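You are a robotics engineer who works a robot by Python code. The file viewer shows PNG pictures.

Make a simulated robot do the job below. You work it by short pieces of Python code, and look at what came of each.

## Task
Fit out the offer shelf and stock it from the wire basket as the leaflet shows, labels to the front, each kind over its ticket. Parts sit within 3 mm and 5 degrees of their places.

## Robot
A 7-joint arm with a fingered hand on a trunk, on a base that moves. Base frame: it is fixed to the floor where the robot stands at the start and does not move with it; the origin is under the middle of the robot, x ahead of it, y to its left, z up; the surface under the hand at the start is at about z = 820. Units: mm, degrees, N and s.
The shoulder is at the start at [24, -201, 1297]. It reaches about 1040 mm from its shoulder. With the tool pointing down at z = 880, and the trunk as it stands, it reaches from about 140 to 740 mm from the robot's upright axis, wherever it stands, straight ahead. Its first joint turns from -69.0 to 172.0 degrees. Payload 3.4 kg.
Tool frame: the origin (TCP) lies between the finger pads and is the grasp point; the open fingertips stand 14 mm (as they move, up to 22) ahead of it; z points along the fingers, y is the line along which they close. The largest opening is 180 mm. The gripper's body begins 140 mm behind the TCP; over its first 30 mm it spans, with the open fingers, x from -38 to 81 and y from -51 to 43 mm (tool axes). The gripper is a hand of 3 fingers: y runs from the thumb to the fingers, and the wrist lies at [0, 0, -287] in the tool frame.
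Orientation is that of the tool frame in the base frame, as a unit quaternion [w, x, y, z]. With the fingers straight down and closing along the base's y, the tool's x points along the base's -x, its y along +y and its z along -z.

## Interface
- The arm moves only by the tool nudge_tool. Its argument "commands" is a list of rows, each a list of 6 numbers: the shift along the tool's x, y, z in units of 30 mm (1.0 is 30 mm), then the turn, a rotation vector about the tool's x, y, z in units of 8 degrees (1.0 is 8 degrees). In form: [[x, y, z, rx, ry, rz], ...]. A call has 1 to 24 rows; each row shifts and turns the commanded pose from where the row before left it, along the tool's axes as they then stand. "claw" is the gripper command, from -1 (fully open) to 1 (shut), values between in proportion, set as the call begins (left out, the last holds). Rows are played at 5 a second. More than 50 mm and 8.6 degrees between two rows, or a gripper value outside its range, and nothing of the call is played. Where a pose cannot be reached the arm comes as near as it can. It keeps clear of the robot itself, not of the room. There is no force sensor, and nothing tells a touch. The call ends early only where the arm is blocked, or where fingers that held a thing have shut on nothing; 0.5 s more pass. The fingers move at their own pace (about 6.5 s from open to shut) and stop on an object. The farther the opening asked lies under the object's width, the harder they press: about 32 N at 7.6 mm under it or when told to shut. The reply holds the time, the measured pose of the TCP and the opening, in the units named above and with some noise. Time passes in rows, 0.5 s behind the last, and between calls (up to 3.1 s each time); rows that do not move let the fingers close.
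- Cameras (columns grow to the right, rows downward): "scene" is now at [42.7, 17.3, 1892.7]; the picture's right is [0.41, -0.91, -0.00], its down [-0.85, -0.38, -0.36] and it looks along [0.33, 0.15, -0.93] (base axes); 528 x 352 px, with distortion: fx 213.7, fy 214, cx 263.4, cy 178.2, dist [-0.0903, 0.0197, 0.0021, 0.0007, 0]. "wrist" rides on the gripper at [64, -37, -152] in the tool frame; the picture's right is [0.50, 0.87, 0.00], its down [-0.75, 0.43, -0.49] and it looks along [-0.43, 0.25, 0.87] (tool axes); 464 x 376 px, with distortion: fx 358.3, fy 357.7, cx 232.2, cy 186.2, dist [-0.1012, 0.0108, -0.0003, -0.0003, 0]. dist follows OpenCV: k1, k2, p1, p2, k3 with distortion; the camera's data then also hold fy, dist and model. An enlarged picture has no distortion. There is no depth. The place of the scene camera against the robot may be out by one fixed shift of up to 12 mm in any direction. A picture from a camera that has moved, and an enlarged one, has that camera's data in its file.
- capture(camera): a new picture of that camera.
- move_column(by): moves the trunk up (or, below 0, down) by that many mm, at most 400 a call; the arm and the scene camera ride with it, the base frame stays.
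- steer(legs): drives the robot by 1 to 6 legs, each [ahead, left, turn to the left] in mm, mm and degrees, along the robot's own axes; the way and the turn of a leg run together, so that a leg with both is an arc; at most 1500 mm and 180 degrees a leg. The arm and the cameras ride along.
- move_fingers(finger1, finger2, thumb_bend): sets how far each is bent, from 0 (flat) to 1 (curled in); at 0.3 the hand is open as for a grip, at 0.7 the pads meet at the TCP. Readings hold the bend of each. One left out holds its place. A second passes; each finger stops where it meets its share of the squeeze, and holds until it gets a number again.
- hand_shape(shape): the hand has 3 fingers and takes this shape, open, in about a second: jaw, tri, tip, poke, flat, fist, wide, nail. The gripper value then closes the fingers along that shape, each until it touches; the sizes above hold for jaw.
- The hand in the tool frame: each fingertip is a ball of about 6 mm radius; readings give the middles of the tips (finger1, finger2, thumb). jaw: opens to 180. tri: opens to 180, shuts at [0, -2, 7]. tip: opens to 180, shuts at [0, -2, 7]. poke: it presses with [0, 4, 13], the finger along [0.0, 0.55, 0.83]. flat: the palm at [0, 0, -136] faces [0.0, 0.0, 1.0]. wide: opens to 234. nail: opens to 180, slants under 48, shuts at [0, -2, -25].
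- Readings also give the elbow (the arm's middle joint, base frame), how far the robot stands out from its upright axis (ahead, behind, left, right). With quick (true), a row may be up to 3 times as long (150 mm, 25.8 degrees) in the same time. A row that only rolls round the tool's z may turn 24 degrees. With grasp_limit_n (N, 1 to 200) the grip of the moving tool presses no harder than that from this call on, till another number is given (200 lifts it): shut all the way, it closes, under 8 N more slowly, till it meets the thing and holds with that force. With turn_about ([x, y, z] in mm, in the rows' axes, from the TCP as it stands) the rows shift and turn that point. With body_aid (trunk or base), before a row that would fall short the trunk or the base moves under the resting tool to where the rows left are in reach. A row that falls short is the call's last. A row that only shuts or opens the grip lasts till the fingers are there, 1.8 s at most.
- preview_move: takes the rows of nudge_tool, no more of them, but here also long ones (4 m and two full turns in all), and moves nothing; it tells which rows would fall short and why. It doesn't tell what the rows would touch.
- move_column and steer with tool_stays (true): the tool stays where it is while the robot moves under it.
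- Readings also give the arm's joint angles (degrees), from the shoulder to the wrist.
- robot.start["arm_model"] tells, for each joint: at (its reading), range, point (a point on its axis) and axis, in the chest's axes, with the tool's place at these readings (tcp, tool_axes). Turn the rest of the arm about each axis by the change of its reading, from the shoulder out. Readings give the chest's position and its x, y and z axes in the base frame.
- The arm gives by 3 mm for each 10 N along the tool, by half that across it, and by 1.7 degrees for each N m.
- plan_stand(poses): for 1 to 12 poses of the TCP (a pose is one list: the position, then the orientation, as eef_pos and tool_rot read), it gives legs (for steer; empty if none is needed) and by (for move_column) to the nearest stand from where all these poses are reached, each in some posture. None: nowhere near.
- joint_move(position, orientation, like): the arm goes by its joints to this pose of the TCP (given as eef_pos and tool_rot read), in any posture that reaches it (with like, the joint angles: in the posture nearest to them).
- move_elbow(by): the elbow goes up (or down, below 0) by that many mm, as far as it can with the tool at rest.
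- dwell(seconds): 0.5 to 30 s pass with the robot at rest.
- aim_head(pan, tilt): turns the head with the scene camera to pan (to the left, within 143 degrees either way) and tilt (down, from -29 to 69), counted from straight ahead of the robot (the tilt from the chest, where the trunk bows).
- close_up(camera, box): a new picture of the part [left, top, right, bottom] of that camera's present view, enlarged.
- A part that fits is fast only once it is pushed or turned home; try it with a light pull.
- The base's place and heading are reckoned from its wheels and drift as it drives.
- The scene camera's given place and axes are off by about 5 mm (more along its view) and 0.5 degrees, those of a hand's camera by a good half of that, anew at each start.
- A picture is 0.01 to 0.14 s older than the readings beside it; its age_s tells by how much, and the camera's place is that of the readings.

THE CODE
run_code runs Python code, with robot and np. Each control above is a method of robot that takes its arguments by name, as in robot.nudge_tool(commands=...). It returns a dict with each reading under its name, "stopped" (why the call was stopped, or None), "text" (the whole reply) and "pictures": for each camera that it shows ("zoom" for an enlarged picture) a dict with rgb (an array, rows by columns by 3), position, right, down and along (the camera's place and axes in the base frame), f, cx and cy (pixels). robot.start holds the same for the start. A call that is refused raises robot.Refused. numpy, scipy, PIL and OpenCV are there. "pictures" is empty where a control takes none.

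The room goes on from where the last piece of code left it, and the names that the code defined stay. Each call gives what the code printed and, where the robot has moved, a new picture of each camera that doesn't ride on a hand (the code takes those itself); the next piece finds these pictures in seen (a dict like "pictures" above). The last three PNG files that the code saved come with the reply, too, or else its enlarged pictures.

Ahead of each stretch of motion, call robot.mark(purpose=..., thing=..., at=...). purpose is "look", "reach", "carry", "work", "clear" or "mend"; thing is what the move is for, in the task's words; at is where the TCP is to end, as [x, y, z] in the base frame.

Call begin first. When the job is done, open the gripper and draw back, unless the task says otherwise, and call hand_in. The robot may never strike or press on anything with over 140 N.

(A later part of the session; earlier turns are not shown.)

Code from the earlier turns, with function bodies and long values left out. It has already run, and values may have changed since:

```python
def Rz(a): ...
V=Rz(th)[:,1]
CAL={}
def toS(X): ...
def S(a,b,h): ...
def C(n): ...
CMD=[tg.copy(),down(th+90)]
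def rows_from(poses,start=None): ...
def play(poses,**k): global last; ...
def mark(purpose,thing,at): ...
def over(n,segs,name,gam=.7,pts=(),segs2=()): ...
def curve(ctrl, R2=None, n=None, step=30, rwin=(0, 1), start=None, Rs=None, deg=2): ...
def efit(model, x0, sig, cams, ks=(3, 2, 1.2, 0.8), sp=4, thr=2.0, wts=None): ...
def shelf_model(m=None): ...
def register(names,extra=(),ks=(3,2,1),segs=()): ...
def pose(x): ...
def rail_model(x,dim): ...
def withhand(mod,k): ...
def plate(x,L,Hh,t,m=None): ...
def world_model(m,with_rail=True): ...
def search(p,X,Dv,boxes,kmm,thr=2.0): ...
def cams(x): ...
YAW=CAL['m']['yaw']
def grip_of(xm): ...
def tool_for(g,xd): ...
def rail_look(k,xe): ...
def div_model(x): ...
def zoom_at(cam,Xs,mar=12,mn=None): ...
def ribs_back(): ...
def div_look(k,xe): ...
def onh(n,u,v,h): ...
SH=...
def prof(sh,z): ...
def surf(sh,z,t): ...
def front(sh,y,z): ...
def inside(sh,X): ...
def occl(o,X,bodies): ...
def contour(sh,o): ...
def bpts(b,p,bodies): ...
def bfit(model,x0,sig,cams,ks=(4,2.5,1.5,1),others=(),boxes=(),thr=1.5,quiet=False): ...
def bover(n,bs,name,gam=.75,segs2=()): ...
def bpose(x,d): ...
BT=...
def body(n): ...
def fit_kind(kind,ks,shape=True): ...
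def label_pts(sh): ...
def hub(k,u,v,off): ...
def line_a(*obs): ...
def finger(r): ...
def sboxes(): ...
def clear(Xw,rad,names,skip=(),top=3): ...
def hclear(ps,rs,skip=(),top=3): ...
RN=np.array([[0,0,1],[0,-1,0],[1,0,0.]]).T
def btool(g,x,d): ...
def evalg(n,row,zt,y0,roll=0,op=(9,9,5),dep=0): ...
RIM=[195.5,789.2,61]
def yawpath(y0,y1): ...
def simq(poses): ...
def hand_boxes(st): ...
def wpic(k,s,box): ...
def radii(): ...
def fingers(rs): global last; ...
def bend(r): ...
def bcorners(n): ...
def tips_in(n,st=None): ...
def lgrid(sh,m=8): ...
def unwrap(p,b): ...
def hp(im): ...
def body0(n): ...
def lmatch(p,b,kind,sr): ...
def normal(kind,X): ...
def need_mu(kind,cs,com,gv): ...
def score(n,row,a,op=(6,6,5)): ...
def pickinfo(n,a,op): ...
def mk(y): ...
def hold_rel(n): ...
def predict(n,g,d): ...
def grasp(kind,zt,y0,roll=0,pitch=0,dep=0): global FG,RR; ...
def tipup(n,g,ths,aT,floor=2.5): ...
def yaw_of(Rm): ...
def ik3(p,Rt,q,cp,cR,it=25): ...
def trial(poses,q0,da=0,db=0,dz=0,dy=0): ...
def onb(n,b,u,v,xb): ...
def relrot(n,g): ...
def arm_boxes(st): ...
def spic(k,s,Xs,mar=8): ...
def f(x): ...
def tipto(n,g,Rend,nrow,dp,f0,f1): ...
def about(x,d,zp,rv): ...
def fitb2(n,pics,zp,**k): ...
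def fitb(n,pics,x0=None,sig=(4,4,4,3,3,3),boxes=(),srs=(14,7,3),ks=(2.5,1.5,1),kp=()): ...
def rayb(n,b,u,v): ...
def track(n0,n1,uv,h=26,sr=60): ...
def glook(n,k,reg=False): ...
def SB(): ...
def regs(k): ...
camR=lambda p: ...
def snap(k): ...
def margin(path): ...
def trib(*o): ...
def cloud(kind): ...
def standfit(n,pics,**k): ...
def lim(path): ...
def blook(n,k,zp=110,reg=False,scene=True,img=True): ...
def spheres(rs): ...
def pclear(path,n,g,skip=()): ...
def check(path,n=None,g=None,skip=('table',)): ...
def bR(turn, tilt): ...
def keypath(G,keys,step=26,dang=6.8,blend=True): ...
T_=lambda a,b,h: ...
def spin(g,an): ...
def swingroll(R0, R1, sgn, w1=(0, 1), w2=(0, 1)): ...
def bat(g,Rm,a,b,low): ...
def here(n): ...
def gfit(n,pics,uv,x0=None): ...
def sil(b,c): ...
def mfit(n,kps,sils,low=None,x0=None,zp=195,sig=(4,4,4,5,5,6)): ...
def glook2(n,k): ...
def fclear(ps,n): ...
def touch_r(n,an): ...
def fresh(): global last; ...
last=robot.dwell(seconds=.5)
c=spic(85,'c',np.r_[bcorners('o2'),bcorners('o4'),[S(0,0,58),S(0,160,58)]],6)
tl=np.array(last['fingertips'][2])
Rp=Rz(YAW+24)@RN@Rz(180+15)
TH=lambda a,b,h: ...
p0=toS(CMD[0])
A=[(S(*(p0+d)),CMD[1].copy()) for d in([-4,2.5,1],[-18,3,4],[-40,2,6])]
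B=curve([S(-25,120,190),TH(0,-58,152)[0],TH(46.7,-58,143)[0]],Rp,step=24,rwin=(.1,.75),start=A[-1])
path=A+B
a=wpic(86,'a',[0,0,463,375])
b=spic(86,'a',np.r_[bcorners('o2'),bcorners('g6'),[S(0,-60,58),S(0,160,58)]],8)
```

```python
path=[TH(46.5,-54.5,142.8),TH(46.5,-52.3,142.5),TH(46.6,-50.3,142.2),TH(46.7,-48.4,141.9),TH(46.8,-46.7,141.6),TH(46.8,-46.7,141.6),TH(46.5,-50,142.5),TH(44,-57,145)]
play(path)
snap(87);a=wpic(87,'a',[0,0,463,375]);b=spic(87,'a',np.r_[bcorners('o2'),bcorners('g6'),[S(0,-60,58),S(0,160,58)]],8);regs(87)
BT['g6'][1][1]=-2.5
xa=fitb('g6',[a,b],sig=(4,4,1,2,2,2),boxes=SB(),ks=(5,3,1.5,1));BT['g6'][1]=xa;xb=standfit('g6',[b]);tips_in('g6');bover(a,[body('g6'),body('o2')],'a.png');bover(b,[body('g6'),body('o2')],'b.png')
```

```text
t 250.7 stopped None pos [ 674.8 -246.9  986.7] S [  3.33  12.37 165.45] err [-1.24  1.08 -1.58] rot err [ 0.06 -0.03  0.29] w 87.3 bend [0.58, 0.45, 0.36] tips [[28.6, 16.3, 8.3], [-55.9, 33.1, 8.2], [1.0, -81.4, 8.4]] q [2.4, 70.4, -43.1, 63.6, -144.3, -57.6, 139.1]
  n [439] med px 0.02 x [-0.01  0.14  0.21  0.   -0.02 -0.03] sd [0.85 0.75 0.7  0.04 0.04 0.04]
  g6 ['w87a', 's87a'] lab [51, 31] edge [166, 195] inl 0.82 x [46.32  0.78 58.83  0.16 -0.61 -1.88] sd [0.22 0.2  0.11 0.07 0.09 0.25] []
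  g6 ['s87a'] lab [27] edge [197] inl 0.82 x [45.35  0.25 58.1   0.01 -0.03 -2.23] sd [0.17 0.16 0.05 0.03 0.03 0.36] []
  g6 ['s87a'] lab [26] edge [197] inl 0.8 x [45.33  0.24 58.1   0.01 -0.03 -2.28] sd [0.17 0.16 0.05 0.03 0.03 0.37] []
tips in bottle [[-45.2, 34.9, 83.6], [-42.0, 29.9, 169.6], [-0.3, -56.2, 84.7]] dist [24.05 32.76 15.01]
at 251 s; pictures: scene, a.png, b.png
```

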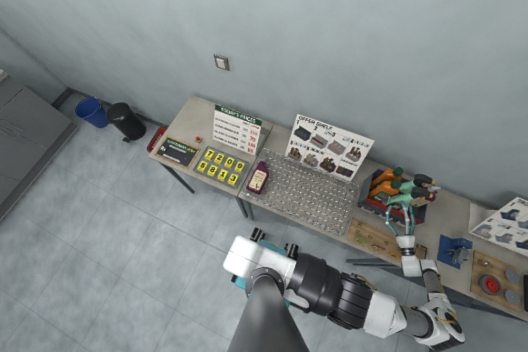

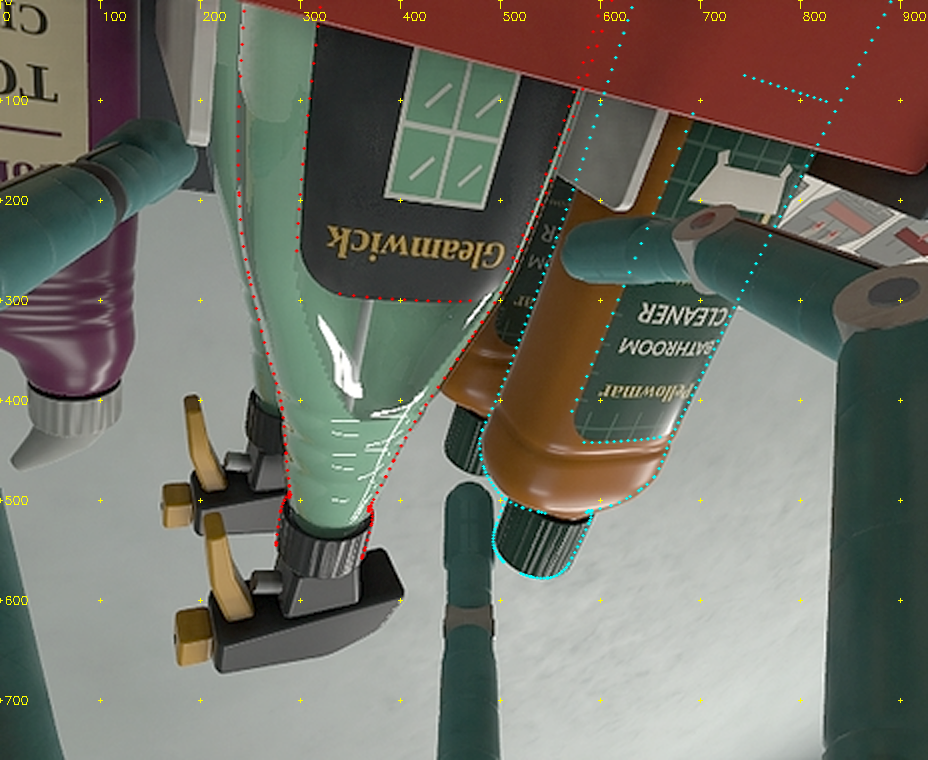

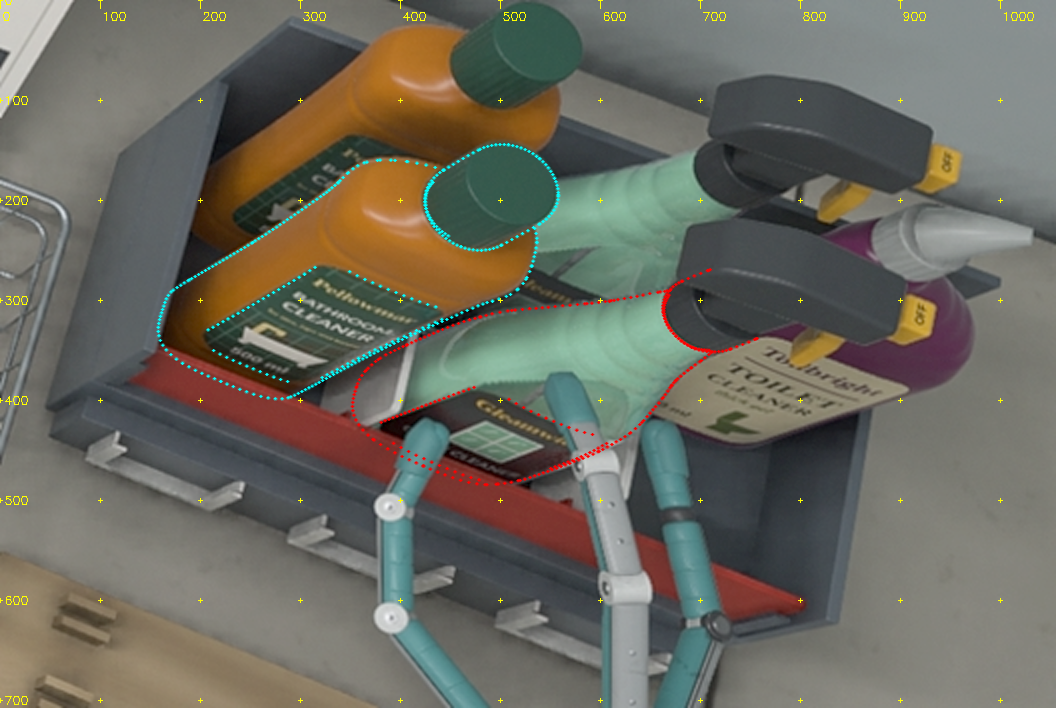

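```python
BT['g6'][1]=np.array([45.5,.4,58.1,0,0,-2])
b=spic(87,'b',bcorners('p1'),16);x=fitb('p1',[b],sig=(4,4,.3,.5,.5,3));BT['p1'][1]=x;bover(b,[body('p1')],'a.png',segs2=[(S(-200,RIM[1],RIM[2]),S(70,RIM[1],RIM[2]))])
KIND='p';ZC=110
g,rs,cs=grasp('p',110,34,6,0,-6.5);x0=x.copy();x0[2:5]=[26,0,0];pk=btool(g,x0,1);op=rs+[10,10,3.5]
tl=np.array([0,-op[2],7.5]);print(toS(pk[0]+pk[1]@tl))
pre=(pk[0]-16*V+[0,0,62],pk[1])
p0=toS(CMD[0]);A=[(S(*(p0+d)),CMD[1].copy()) for d in([-14,-2,5],[-36,0,12])]
B=curve([S(-68,30,190),S(-60,300,200),S(-55,600,175),pre[0]+[0,0,50],pre[0]],Rs=swingroll(CMD[1],pre[1],-1,w1=(0,.8)),step=38,rwin=(0.02,.96),start=A[-1])
path=A+B
print(check(path))
for ps,q in list(zip(path,simq(path)))[::2]:print(toS(ps[0]).round(0),hclear(ps,None,top=1),q[:8],toS(q[8:]).round(0))
print(robot.preview_move(commands=rows_from(path[1::2]+[pk]))['text'])
```

```text
p1 ['s87b'] lab [105] edge [257] inl 0.94 x [-180.56  740.22   26.     -0.89   -0.35   -0.58] sd [0.14 0.19 0.3  0.28 0.27 0.1 ] []
[-79.22 792.71  25.  ]
swing 90.0 roll -176
rows 35 lim (np.float64(27.2), np.float64(8.0)) preview True joints (np.float64(29.0), array([55., 20., 31.,  4., 22., 21.,  0.])) (11.7, 'divR', 'th2')
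True
[-10.   9. 172.] [(11.7, 'divR', 'th2')] [   1.   72.  -44.   64. -142.  -59.  138.    0.] [-474.  -48.  463.]
[-45.  25. 183.] [(28.3, 'divR', 'th2')] [  -6.   77.  -45.   72. -134.  -61.  131.    0.] [-488.  -59.  494.]
[-59.  67. 189.] [(36.6, 'g6', 'th2')] [ -10.   83.  -46.   84. -126.  -55.  115.    0.] [-489.  -68.  530.]
[-64. 111. 192.] [(48.3, 'g6', 'th2')] [ -11.   87.  -46.   94. -119.  -47.   97.    0.] [-487.  -72.  556.]
[-64. 154. 195.] [(38.4, 'o2', 'th2')] [ -11.   89.  -46.  104. -110.  -37.   78.    0.] [-483.  -74.  573.]
[-63. 197. 196.] [(35.6, 'o2', 'th2')] [-10.  90. -45. 112. -95. -26.  50.   0.] [-482.  -74.  576.]
[-62. 239. 196.] [(58.1, 'o2', 'th2')] [ -9.  87. -46. 121. -59. -21.  -1.   0.] [-485.  -72.  556.]
[-61. 282. 196.] [(104.0, 'o2', 'th2')] [  5.  81. -57. 133. -14. -32. -61.   0.] [-475.  -65.  518.]
[-60. 324. 195.] [(135.0, 'rimR', 'f11')] [ 20.  72. -65. 139.   9. -51. -92.   0.] [-437.  -47.  473.]
[-59. 366. 193.] [(158.9, 'rimF', 'f22')] [  33.   62.  -70.  140.   23.  -69. -110.    0.] [-379.  -15.  436.]
[-58. 408. 191.] [(147.1, 'rimF', 'f22')] [  43.   52.  -75.  137.   35.  -82. -122.    0.] [-312.   28.  419.]
[-58. 450. 188.] [(139.4, 'rimF', 'f22')] [  52.   42.  -79.  132.   46.  -89. -132.    0.] [-252.   76.  422.]
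[-57. 492. 184.] [(136.2, 'rimF', 'f22')] [  59.   33.  -82.  124.   57.  -93. -142.    0.] [-203.  128.  435.]
[-57. 534. 179.] [(136.5, 'rimF', 'f22')] [  65.   24.  -85.  114.   67.  -94. -153.    0.] [-168.  183.  452.]
[-58. 583. 173.] [(132.2, 'rimF', 'f22')] [  68.   17.  -89.  109.   68.  -92. -162.    0.] [-149.  227.  462.]
[-61. 634. 163.] [(97.8, 'p1', 'th2')] [  70.   10.  -93.  103.   69.  -88. -171.    0.] [-138.  274.  471.]
[-69. 678. 136.] [(63.9, 'rimL', 'th2')] [  77.    2. -105.   96.   75.  -77. -172.   24.] [-124.  324.  510.]
[-71. 689.  94.] [(22.3, 'rimL', 'th2')] [  82.   -3. -116.   91.   80.  -65. -172.   26.] [-122.  358.  535.]
would fall short: row 17, 18 (row 17: joint 7 at its end (1 is at the shoulder); short by 19.0 mm and 2.0 degrees; another posture of the arm reaches the last pose; with body_aid the robot looks for a place from which the rows are in reach)
fingertips at the last pose, as now bent (base frame): [[564.0, 424.0, 846.0], [485.0, 393.0, 846.0], [517.0, 514.0, 846.0]]
at 251 s; pictures: scene, a.png
```

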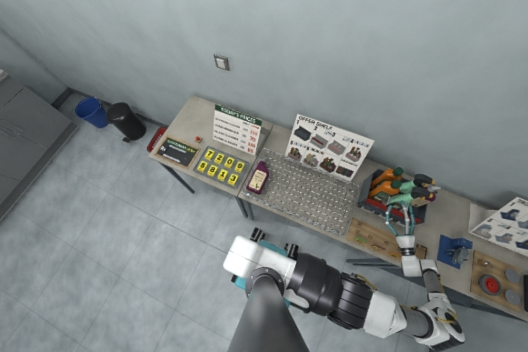

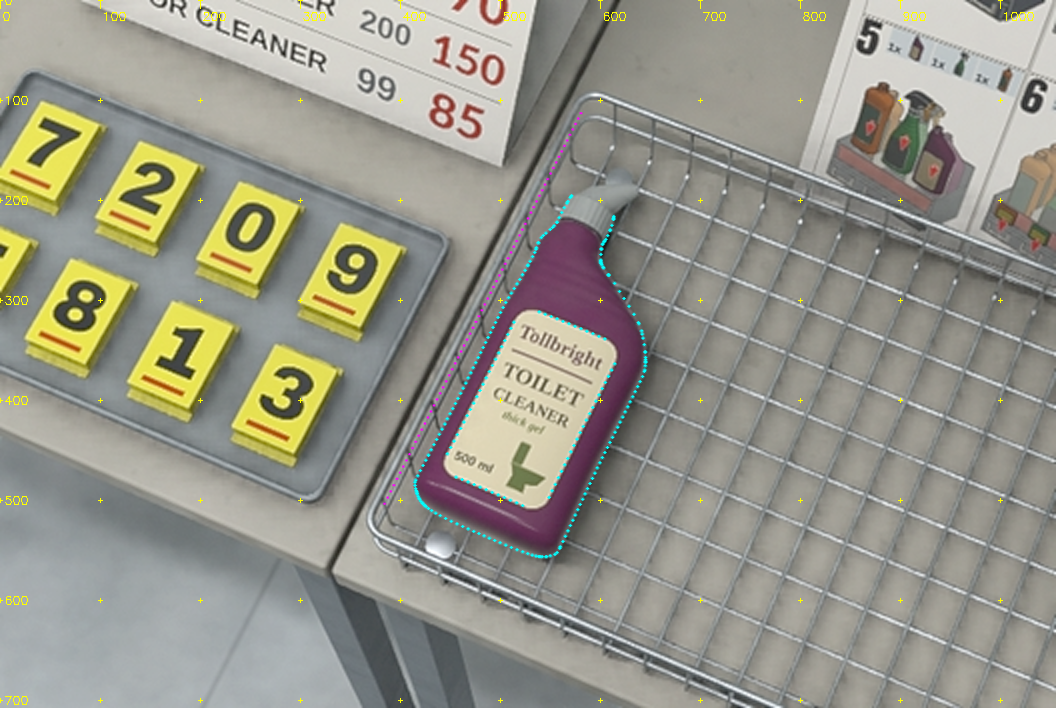

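```python
def turned(x,an):
    c=np.array([x[0]+7,x[1]+45.5]);y=x.copy();y[:2]=c+Rz(an)[:2,:2]@(x[:2]-c)+[-an*.3,0];y[5]+=an;return y
x1=turned(x0,-19);pk=btool(g,x1,1);Rp=Rz(-2)@pk[1];TH=lambda a,b,h:(S(a,b,h)-Rp@tl,Rp)
def inb(x,l):Rm,p=bpose(x,1);return toS(p+Rm@l)
t0=inb(x0,[-16,39.3,192]);print(x1,t0)
pre=TH(t0[0],t0[1]-3,85)
B=curve([S(-72,30,190),S(-62,300,200),S(-35,580,175),pre[0]+[0,0,50],pre[0]],Rs=swingroll(CMD[1],pre[1],-1,w1=(0,.8)),step=38,rwin=(0.02,.96),start=A[-1])
path=A+B
print(check(path));q=simq(path+[TH(*t0),pk]);print(q[-4:,:8])
print(robot.preview_move(commands=rows_from(path[1::2]+[TH(*t0),pk]))['text'])
print(hclear(TH(*t0),op,top=4),hclear(pre,None,top=2));X,Rr,N=spheres(op);ps=TH(*t0);print(clear((X@ps[1].T+ps[0])[:72],Rr[:72],N[:72]))
```

```text
[-189.29  744.98   26.      0.      0.    -19.58] [ 11.83 777.57  42.  ]
swing 90.0 roll -155
rows 32 lim (np.float64(30.5), np.float64(8.1)) preview True joints (np.float64(0.0), array([54., 21., 50.,  4., 22., 20.,  1.])) (11.7, 'divR', 'th2')
True
[[  68.   -1.  -95.   81.   69.  -83. -170.    0.]
 [  67.   -2.  -97.   78.   68.  -80. -171.    0.]
 [  65.   -4. -100.   73.   68.  -75. -172.    3.]
 [  62.    2. -105.   90.   62.  -76. -161.    0.]]
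every row is in reach
fingertips at the last pose, as now bent (base frame): [[536.0, 383.0, 846.0], [451.0, 379.0, 846.0], [521.0, 484.0, 846.0]]
[(-0.8, 'p1', 'th2'), (1.9, 'rimL', 'th2'), (32.7, 'table', 'f12'), (43.3, 'rimB', 'f11')] [(22.1, 'rimL', 'th2'), (36.9, 'p1', 'th2')]
[(5.9, 'p1', 'f22'), (32.7, 'table', 'f12'), (43.3, 'rimB', 'f11')]
at 251 s; pictures: scene
```

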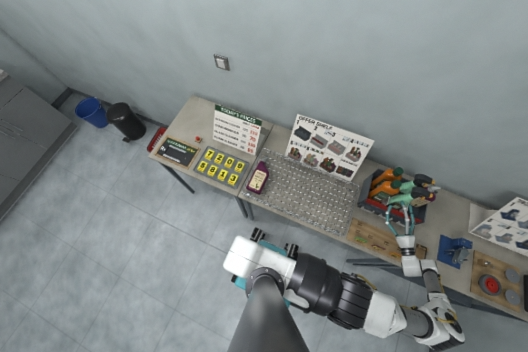

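```python
Rp=Rz(-9)@pk[1];op=np.array([54,50,88.5]);X,Rr,N=spheres(op);ps=TH(*t0);print(hclear(ps,op,top=3),clear((X@ps[1].T+ps[0])[:72],Rr[:72],N[:72]))
pre=TH(t0[0],t0[1]-3,72)
B=curve([S(-72,30,190),S(-62,300,200),S(-40,580,170),pre[0]+[0,0,55],pre[0]],Rs=swingroll(CMD[1],pre[1],-1,w1=(0,.8)),step=38,rwin=(0.02,.96),start=A[-1])
path=A+B
if check(path):
    mark('reach','purple toilet cleaner',TH(*t0)[0])
    if play(path[:-20]) and play(path[-20:]):fingers(op)
    snap(88);a=wpic(88,'a',[0,0,463,375]);b=spic(88,'a',bcorners('p1'),14)
    xa=fitb('p1',[a],sig=(3,3,.3,.5,.5,2));xb=fitb('p1',[b],sig=(3,3,.3,.5,.5,2))
    rl=[(S(-200,RIM[1],RIM[2]),S(70,RIM[1],RIM[2]))];bover(a,[body('p1')],'a.png',segs2=rl);bover(b,[body('p1')],'b.png',segs2=rl)
```

```text
[(-0.9, 'p1', 'f22'), (1.5, 'rimL', 'th2'), (32.7, 'table', 'f12')] [(-0.9, 'p1', 'f22'), (32.7, 'table', 'f12'), (53.9, 'rimB', 'f11')]
swing 90.0 roll -148
rows 31 lim (np.float64(32.6), np.float64(8.2)) preview True joints (np.float64(0.0), array([54., 21., 50.,  4., 22., 19.,  9.])) (11.7, 'divR', 'th2')
t 253.5 stopped None pos [ 587.   -44.5 1018.2] S [-64.51 222.3  196.95] err [ 0.15 -0.94  0.72] rot err [0.08 0.07 0.  ] w 86.5 bend [0.58, 0.45, 0.37] tips [[28.6, 16.3, 8.3], [-55.9, 33.1, 8.2], [0.0, -79.9, 7.6]] q [-13.1, 88.7, -41.9, 117.7, -76.3, -22.3, 29.6]
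t 259.0 stopped None pos [582.2 429.  900.6] S [-23.56 694.05  79.35] err [-1.66  0.58 -0.15] rot err [-0.03 -0.23  0.01] w 86.5 bend [0.58, 0.45, 0.37] tips [[28.6, 16.3, 8.3], [-55.9, 33.1, 8.2], [0.0, -79.9, 7.6]] q [61.0, -1.7, -91.9, 80.2, 61.0, -84.4, -163.9]
t 259.9 stopped None pos [582.2 428.9 900.5] S [-23.57 693.95  79.25] err [-1.66  0.48 -0.25] rot err [-0.03 -0.23  0.01] w 110.4 bend [0.49, 0.5, 0.33] tips [[45.8, 26.0, 8.2], [-45.1, 27.0, 8.0], [-0.2, -89.1, 7.4]] q [61.0, -1.7, -91.9, 80.2, 61.0, -84.4, -163.9]
   radii [52.67 52.56 89.1 ] asked [54.  50.  88.5]
  p1 ['w88a'] lab [105] edge [143] inl 0.94 x [-180.22  741.88   26.1    -0.57    0.03   -0.59] sd [0.25 0.19 0.21 0.24 0.17 0.1 ] []
  p1 ['s88a'] lab [103] edge [181] inl 0.95 x [-181.25  740.16   25.99   -0.86   -0.47   -0.54] sd [0.14 0.2  0.3  0.3  0.31 0.14] []
at 260 s; pictures: scene, a.png, b.png
```

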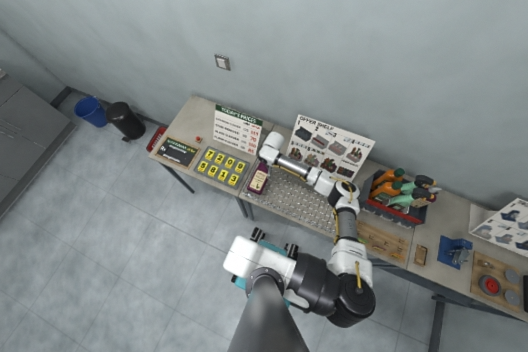

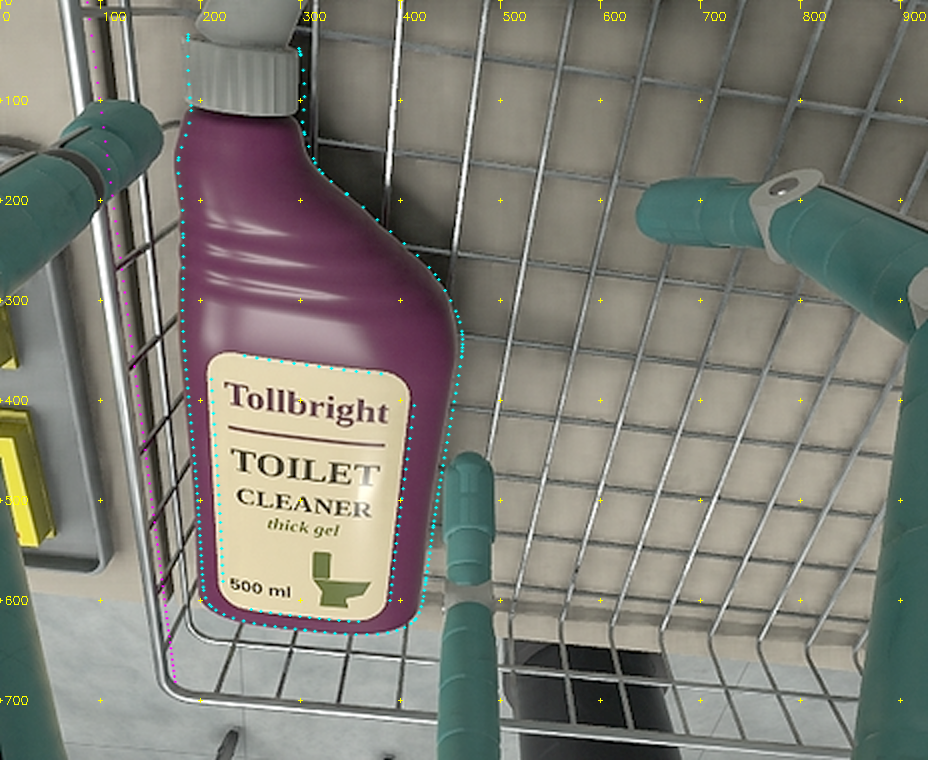

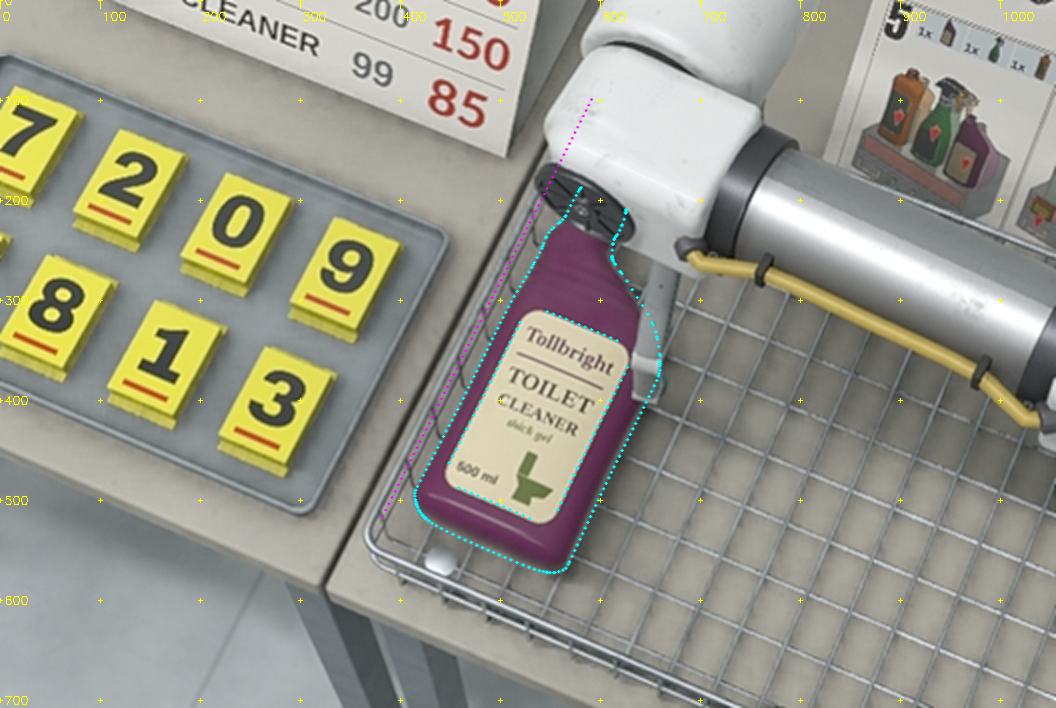

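```python
RIM[1]=792.3;x0=np.array([-180.2,741.8,26,0,0,-.6]);BT['p1'][1]=x0.copy();tl=np.array(last['fingertips'][2]);Rp=Rz(-5)@pk[1]
lp=[-13.8,41.5,191.5];t0=inb(x0,lp);print(t0,hclear(TH(*t0),None,top=3),fclear(TH(*t0),'p1'))
dr=[TH(*(inb(turned(x0,-an),lp)-[0,0,an*.08])) for an in(1.5,4.5,8.5,12.5,16,18.5,19.5)]
path=curve([TH(t0[0],t0[1]-.5,58)[0],TH(*t0)[0]],Rp,n=3,rwin=(0,.6))+dr
if check(path):
    mark('work','purple toilet cleaner',dr[-1][0])
    play(path);BT['p1'][1]=turned(x0,-19)
    snap(89);a=wpic(89,'a',[0,0,463,375]);b=spic(89,'a',bcorners('p1'),14)
    fitb2('p1',[a,b],190,sig=(8,8,1,1,1,4));tips_in('p1');bover(a,[body('p1')],'a.png');bover(b,[body('p1')],'b.png')
```

```text
[ 11.72 781.29  39.8 ] [(-0.6, 'p1', 'th2'), (1.5, 'rimL', 'th2'), (30.4, 'table', 'f12')] [(30.4, 'table', 'f12'), (4.0, 'p1', 'f22'), (-0.6, 'p1', 'th2')]
rows 10 lim (np.float64(13.4), np.float64(2.1)) preview True joints (np.float64(0.0), array([106.,  20.,  46.,  58.,  99.,  33.,   2.])) (-6.4, 'p1', 'th2')
t 262.5 stopped None pos [586.7 369.8 867.3] S [-24.79 634.69  46.05] err [-1.48 -0.84  0.41] rot err [ 0.23 -0.03  0.18] w 110.8 bend [0.49, 0.5, 0.35] tips [[45.8, 26.0, 8.2], [-45.1, 27.0, 8.0], [0.0, -90.0, 5.7]] q [59.0, 6.2, -93.8, 85.6, 59.3, -81.1, -169.0]
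  p1 ['w89a', 's89a'] lab [95, 105] edge [63, 200] inl 0.92 x [-189.9   750.44   26.04   -1.08   -0.05  -21.21] sd [0.12 0.17 0.2  0.24 0.14 0.07] []
  p1 ['w89a', 's89a'] lab [95, 105] edge [63, 200] inl 0.91 x [-189.9   750.42   26.04   -1.12   -0.04  -21.21] sd [0.12 0.17 0.2  0.23 0.14 0.07] []
tips in bottle [[-9.3, -72.1, 242.8], [-9.8, -77.5, 152.1], [-14.6, 41.5, 191.4]] dist [77.28 39.03  6.47]
at 263 s; pictures: scene, a.png, b.png
```

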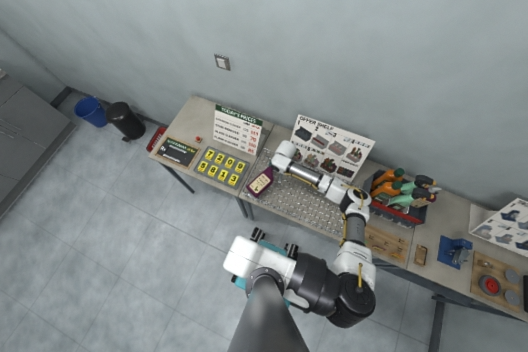

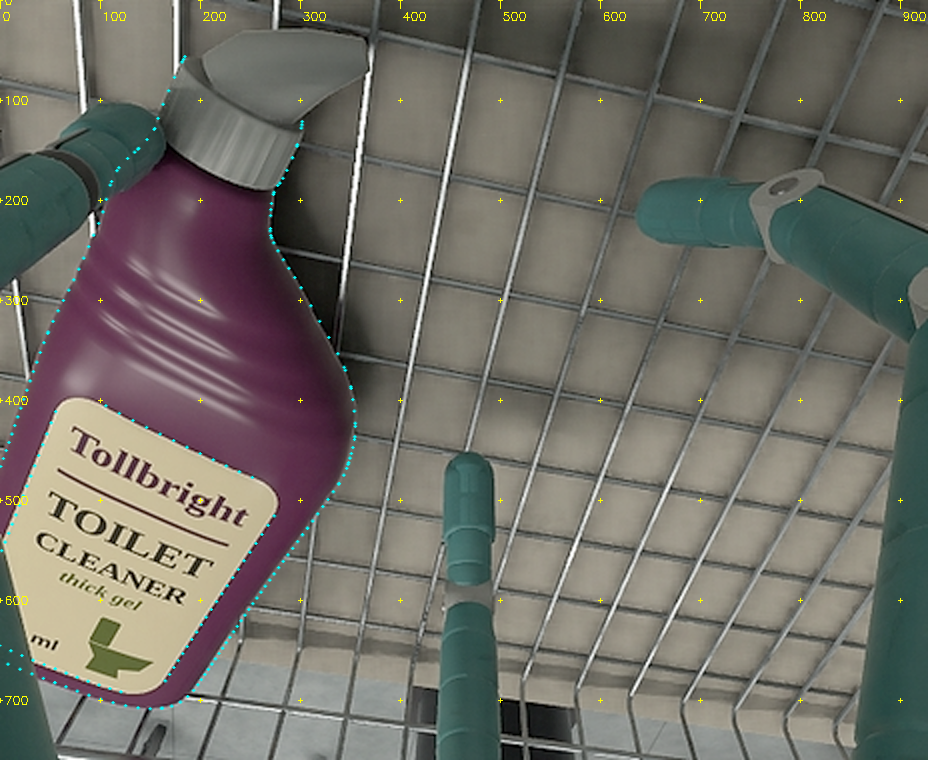

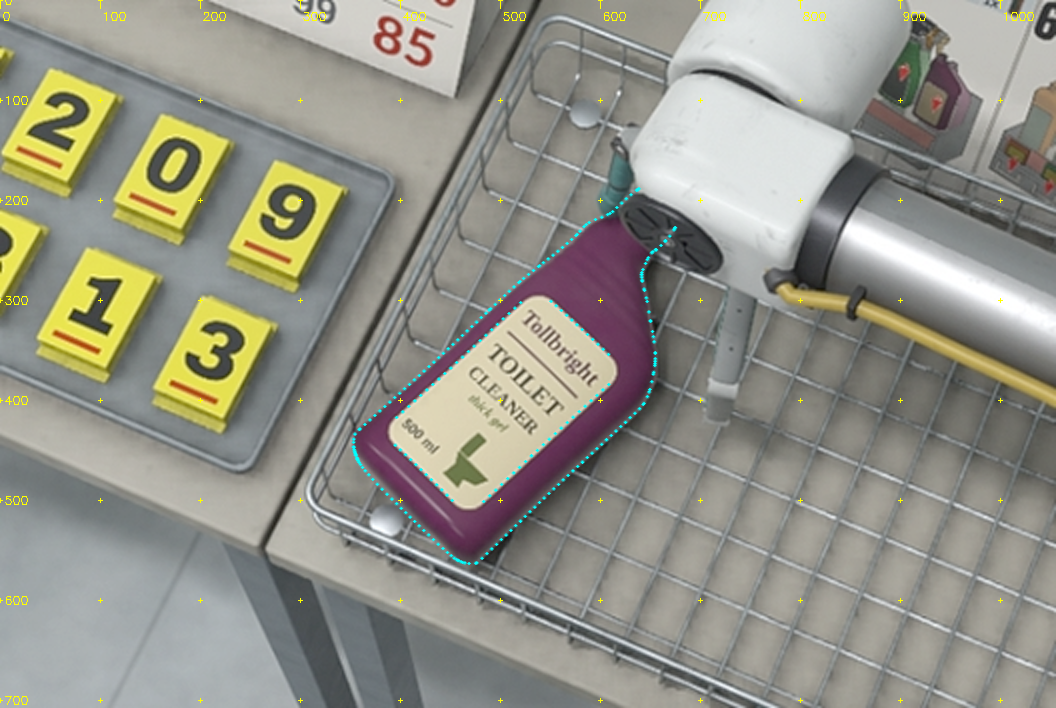

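```python
xb=BT['p1'][1].copy();xb[3:5]=0;pk=btool(g,xb,1);pk=(pk[0]+[1,.5,-.5],pk[1]);Rb=bpose(xb,1)[0]
path=curve([CMD[0]+Rb[:,1]*15+[0,0,3],pk[0]+Rb[:,1]*4+Rb[:,2]*25+[0,0,10],pk[0]],pk[1],step=17,rwin=(.3,1))
for p in path:print(fclear(p,'p1'))
if check(path):
    mark('reach','purple toilet cleaner',pk[0]);play(path)
    fingers([29,25,82]);fingers([26.5,22,66])
    blook('p1',90,scene=True);print(hold_rel('p1')[0])
```

```text
[(30.2, 'table', 'f12'), (21.0, 'p1', 'f22'), (6.8, 'p1', 'th2')]
[(29.5, 'table', 'f12'), (9.9, 'p1', 'f22'), (8.5, 'p1', 'th2')]
[(27.3, 'table', 'f12'), (8.0, 'p1', 'f22'), (9.0, 'p1', 'th2')]
[(23.7, 'table', 'f12'), (9.1, 'p1', 'f22'), (6.3, 'p1', 'th2')]
[(19.1, 'table', 'f12'), (11.1, 'p1', 'f22'), (4.0, 'p1', 'th2')]
[(15.2, 'table', 'f12'), (12.9, 'p1', 'f22'), (2.1, 'p1', 'th2')]
rows 6 lim (np.float64(19.5), np.float64(1.2)) preview True joints (np.float64(0.0), array([110.,  26.,  45.,  53., 104.,  35.,   3.])) (2.1, 'p1', 'th2')
t 264.5 stopped None pos [507.8 405.4 854. ] S [-99.89 677.75  32.75] err [-1.12 -1.7   0.71] rot err [0.24 0.09 0.26] w 110.9 bend [0.49, 0.5, 0.33] tips [[45.8, 26.0, 8.2], [-45.1, 27.0, 8.0], [0.4, -89.3, 7.0]] q [55.7, 2.9, -97.7, 91.1, 55.1, -82.5, -162.4]
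t 265.8 stopped None pos [507.9 404.9 854.2] S [-99.84 677.24  32.95] err [-1.02 -2.2   0.91] rot err [0.35 0.09 0.38] w 86.7 bend [0.6, 0.63, 0.33] tips [[24.7, 14.2, 7.0], [-19.0, 11.9, 8.5], [-0.4, -85.3, 8.2]] q [55.7, 3.1, -97.6, 91.3, 55.1, -82.4, -162.4]
   radii [28.49 22.42 85.3 ] asked [29, 25, 82]
t 266.7 stopped None pos [507.2 404.7 852.6] S [-100.55  677.11   31.35] err [-1.72 -2.4  -0.69] rot err [0.   0.   0.26] w 86.2 bend [0.61, 0.62, 0.37] tips [[21.8, 13.5, 7.7], [-20.5, 10.6, 7.1], [-0.2, -85.4, 6.1]] q [55.7, 2.9, -97.8, 91.0, 55.1, -82.5, -162.5]
   radii [25.64 23.08 85.4 ] asked [26.5, 22, 66]
  p1 ['w90a', 's90a'] lab [102, 0] edge [90, 76] inl 0.93 x [-189.13  754.79   25.74   -0.54   -0.01  -23.61] sd [0.13 0.14 0.17 0.21 0.14 0.07] []
  p1 ['w90a', 's90a'] lab [102, 0] edge [90, 74] inl 0.93 x [-189.13  754.8    25.73   -0.52   -0.01  -23.62] sd [0.13 0.14 0.17 0.21 0.14 0.07] []
tips in bottle [[2.8, -45.7, 135.9], [2.1, -49.3, 93.6], [0.3, 48.7, 99.2]] dist [3.09 3.85 3.3 ]
[ -5.78 -32.93 113.19]
at 267 s; pictures: scene, a.png, b.png
```

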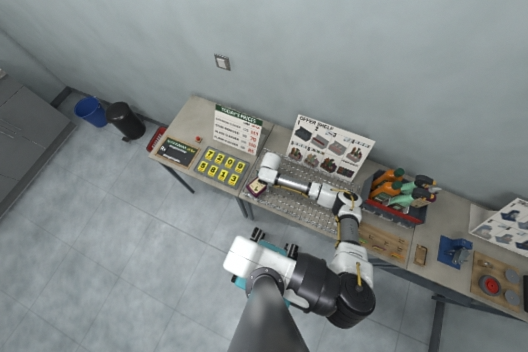

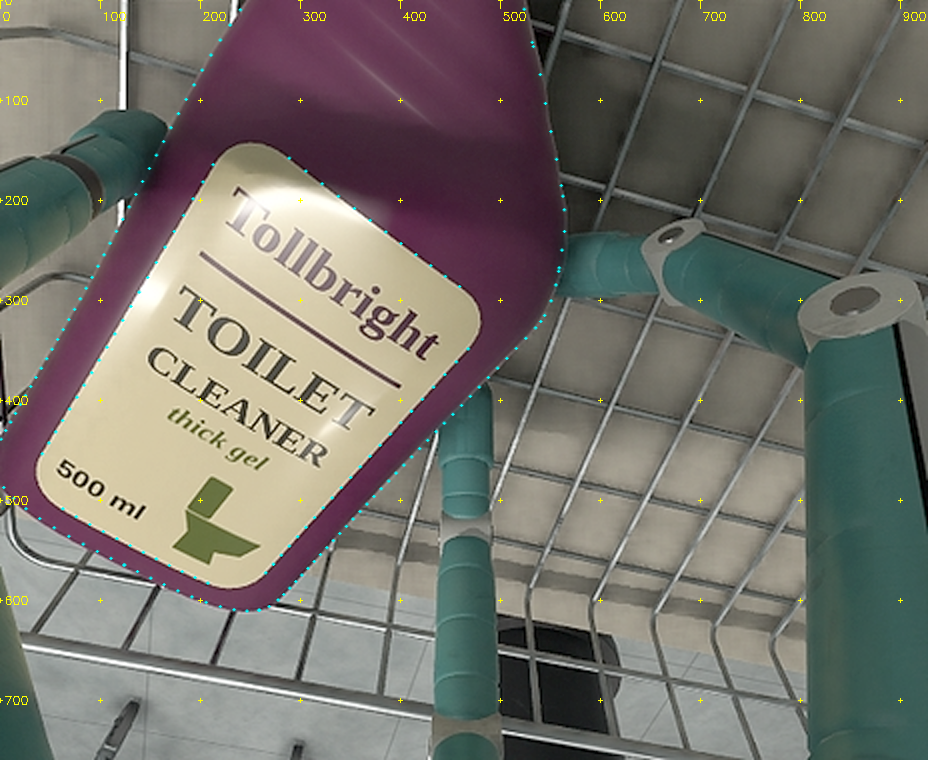

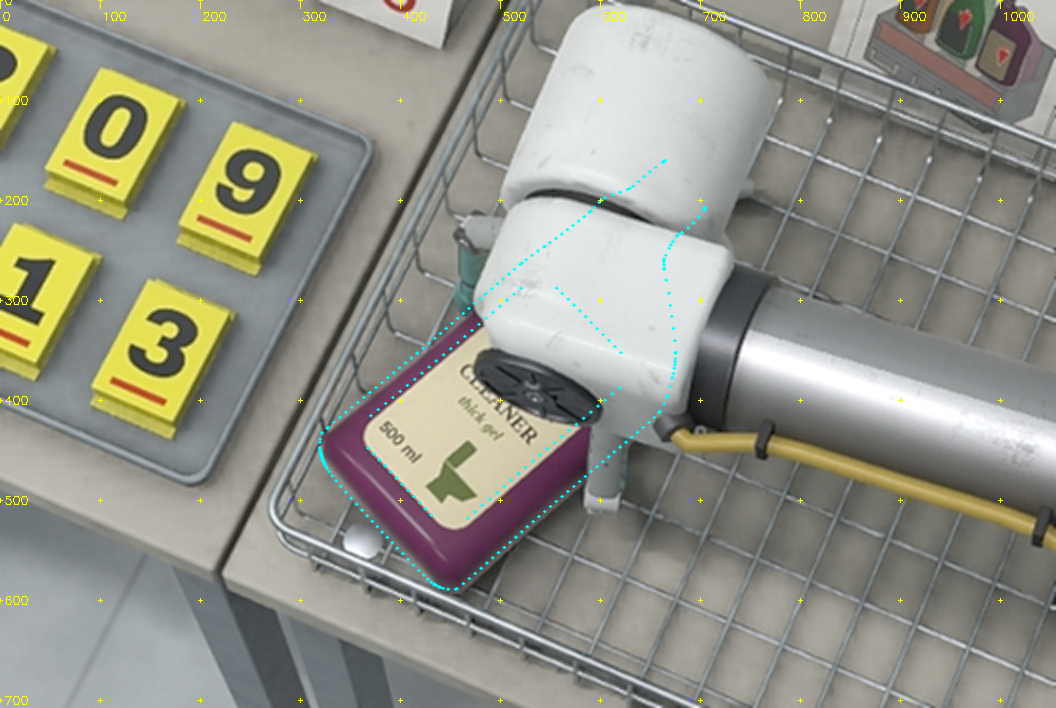

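```python
G=hold_rel('p1');h0=here('p1');print(h0)
K=[h0,(-24,8,-66,675,2),(-22,26,-45,590,2),(-14,48,-28,490,2.5),(-6,70,-15,420,2.5),(-1,86,-10,385,4),(0,90,-10,372,24)]
p1_=keypath(G,K,step=24,dang=6.5)
p2_=curve([T_(-20,350,120)[0],T_(-45,230,140)[0],T_(-45,20,140)[0],T_(-40,-106,140)[0],T_(46,-107,139)[0]],T_(0,0,0)[1],step=30,start=p1_[-1])
print(check(p1_+p2_,'p1',G));print(simq(p1_+p2_)[::3,:8]);print(len(p1_),len(p2_));print(robot.preview_move(commands=rows_from((p1_+p2_)[1::2]))['text'])
```

```text
(np.float64(-23.618109411730842), np.float64(0.12018768005536754), np.float64(-88.3407215467135), np.float64(710.732162704586), np.float64(0.02448738203179346))
rows 39 lim (np.float64(35.8), np.float64(7.3)) preview True joints (np.float64(0.0), array([103.,  27.,   2.,  25.,  64.,  13.,  11.])) ((6.1, 'rimL'), (14.2, 'rimF', 'body'))
True
[[  57.    4.  -99.   93.   54.  -82. -161.    0.]
 [  61.    9. -106.  103.   45.  -86. -153.    0.]
 [  65.   15. -116.  113.   31.  -92. -145.    0.]
 [  67.   23. -130.  119.    9.  -96. -142.    0.]
 [  65.   29. -143.  114.  -20. -100. -138.    0.]
 [  58.   33. -144.   99.  -41. -102. -134.    0.]
 [  55.   40. -140.   99.  -52. -101. -136.    0.]
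 [  57.   51. -136.  110.  -59.  -96. -142.    0.]
 [  59.   68. -134.  114.  -68.  -86. -138.    0.]
 [  59.   82. -130.  108.  -78.  -74. -124.    0.]
 [  57.   89. -124.   96.  -87.  -67. -106.    0.]
 [  55.   90. -119.   82.  -95.  -65.  -89.    0.]
 [  55.   85. -114.   68.  -99.  -61.  -78.    0.]]
18 21
every row is in reach
fingertips at the last pose, as now bent (base frame): [[720.0, -405.0, 1096.0], [719.0, -409.0, 1054.0], [708.0, -311.0, 1060.0]]
at 267 s; pictures: scene
```

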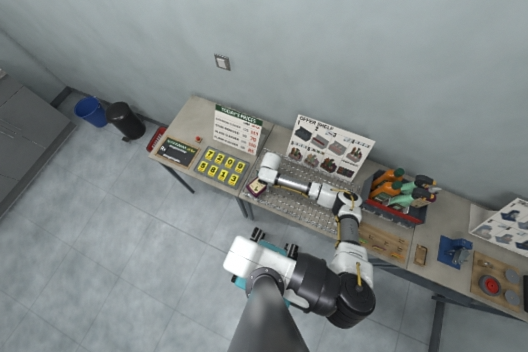

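```python
K=[h0,(-24,8,-66,675,2.5),(-22,26,-45,590,4),(-14,48,-28,490,4),(-6,68,-15,425,3),(-2,80,-10,392,4),(0,90,-10,372,30)]
p1_=keypath(G,K,step=23,dang=6.5)
if check(p1_,'p1',G):
    mark('carry','purple toilet cleaner',T_(47.8,-105.9,58)[0])
    play(p1_);predict('p1',G,0);blook('p1',91);relrot('p1',G)
```

```text
rows 18 lim (np.float64(26.7), np.float64(7.3)) preview True joints (np.float64(0.0), array([103.,  27.,   2.,  24., 110.,  13.,  11.])) ((5.7, 'rimL'), (19.7, 'table', 'f22'))
t 270.9 stopped None pos [623.8  75.1 962.9] S [-16.33 337.79 141.65] err [-0.43 -1.33 -1.54] rot err [ 0.06 -0.06  0.2 ] w 80.4 bend [0.61, 0.63, 0.39] tips [[22.7, 13.7, 6.8], [-19.5, 11.4, 6.8], [0.3, -78.4, 5.6]] q [45.0, 42.8, -125.0, 96.2, -59.8, -93.1, -140.8]
  predicted [-10. 372.  30.   0.  -0.   0.]
  p1 ['w91a', 's91a'] lab [0, 0] edge [42, 147] inl 0.76 x [-29.34 372.08  33.97  -0.11   9.53  -0.32] sd [0.36 0.25 0.22 0.12 0.18 0.46] []
  p1 ['w91a', 's91a'] lab [0, 0] edge [52, 119] inl 0.65 x [-26.64 372.99  36.53  -0.36  11.76  -2.99] sd [0.4  0.25 0.23 0.13 0.23 0.55] []
tips in bottle [[-7.1, -45.9, 130.3], [1.7, -49.3, 89.1], [-6.8, 42.1, 95.1]] dist [1.4  4.04 3.39]
  turned in hand (bottle axes x back,y left,z up) [-0.36 11.76 -2.99] TCP in bottle [ -9.3  -34.55 106.6 ] lowest 32.6
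at 271 s; pictures: scene, a.png, b.png
```

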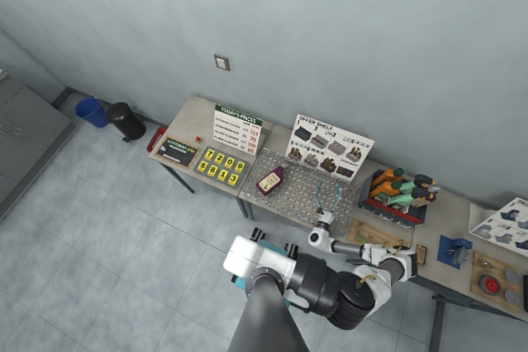

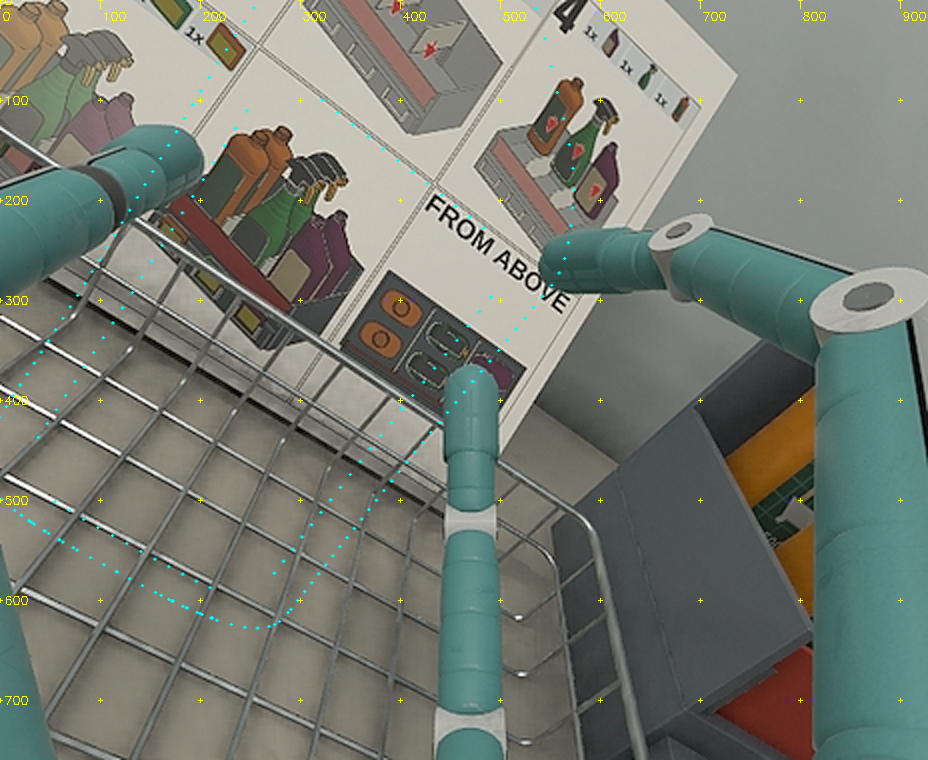

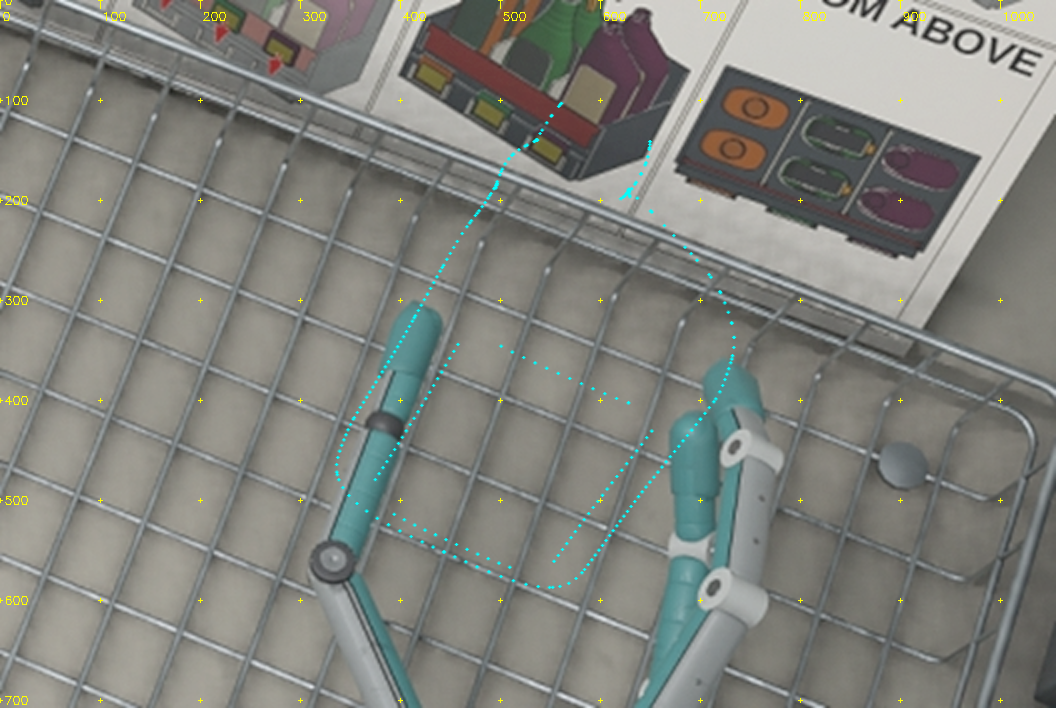

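```python
b=spic(91,'b',[S(a,b,30) for a in(-220,90) for b in(520,800)],4);over(b,[],'a.png')
```

```text
at 271 s; pictures: a.png
```

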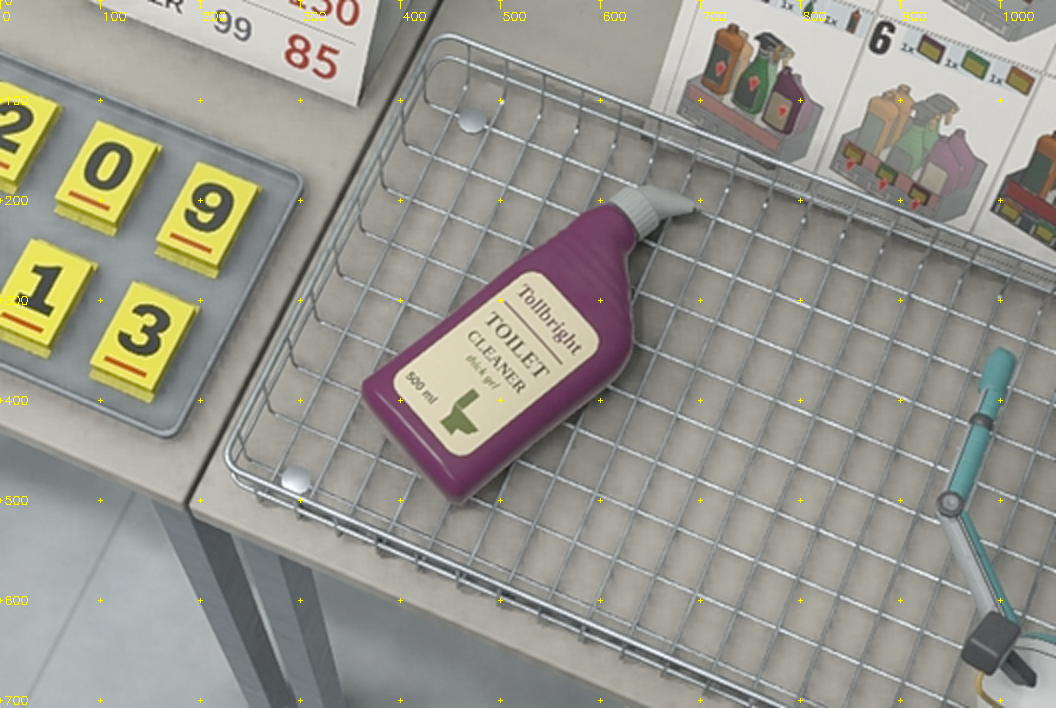

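```python
c=C('s91b')
def hit(c,u,v,h):
    d=c['along']+c['right']*(u-c['cx'])/c['f']+c['down']*(v-c['cy'])/c.get('fy',c['f']);return toS(c['position']+d*(S(0,0,h)[2]-c['position'][2])/d[2])
f0=hit(c,408,452,26);f1=hit(c,636,211,26);yw=np.degrees(np.arctan2(*(f1-f0)[1::-1])-np.arctan2(26,204));print(f0,f1,yw)
BT['p1']=[1,np.array([f0[0],f0[1],26,0,0,yw])]
for i in range(2):BT['p1'][1]=fitb('p1',['s91b'],sig=(6,6,.2,.4,.4,4))
bover('s91b',[body('p1')],'a.png')
g,rs,cs=grasp('p',109,34,6,0,-5.5);xb=BT['p1'][1].copy();xb[3:5]=0;pk=btool(g,xb,1);pre=(pk[0]+[0,0,55],pk[1])
path=curve([S(-25,450,165),pre[0]+[0,0,55],pre[0]],pre[1],step=34,rwin=(0,.92));print(check(path),simq(path+[pk])[-2:])
```

```text
[-159.31  704.53   26.  ] [ 37.13 640.81  26.  ] -25.233841426300167
  p1 ['s91b'] lab [105] edge [260] inl 0.94 x [-157.72  707.21   25.98   -0.67   -0.49  -26.16] sd [0.14 0.19 0.2  0.31 0.27 0.11] []
  p1 ['s91b'] lab [105] edge [262] inl 0.95 x [-157.74  707.1    25.95   -0.93   -0.69  -26.19] sd [0.14 0.18 0.2  0.28 0.25 0.11] []
rows 16 lim (np.float64(23.8), np.float64(7.7)) preview True joints (np.float64(0.0), array([109.,  33.,  24.,  20., 107.,  12.,   8.])) (25.2, 'p1', 'th2')
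True [[  54.   10.  -88.   99.   55.  -91. -162.    0.  464.   -1. 1204.]
 [  52.    9.  -91.   93.   52.  -85. -164.    0.  454.    5. 1190.]]
at 271 s; pictures: scene, a.png
```

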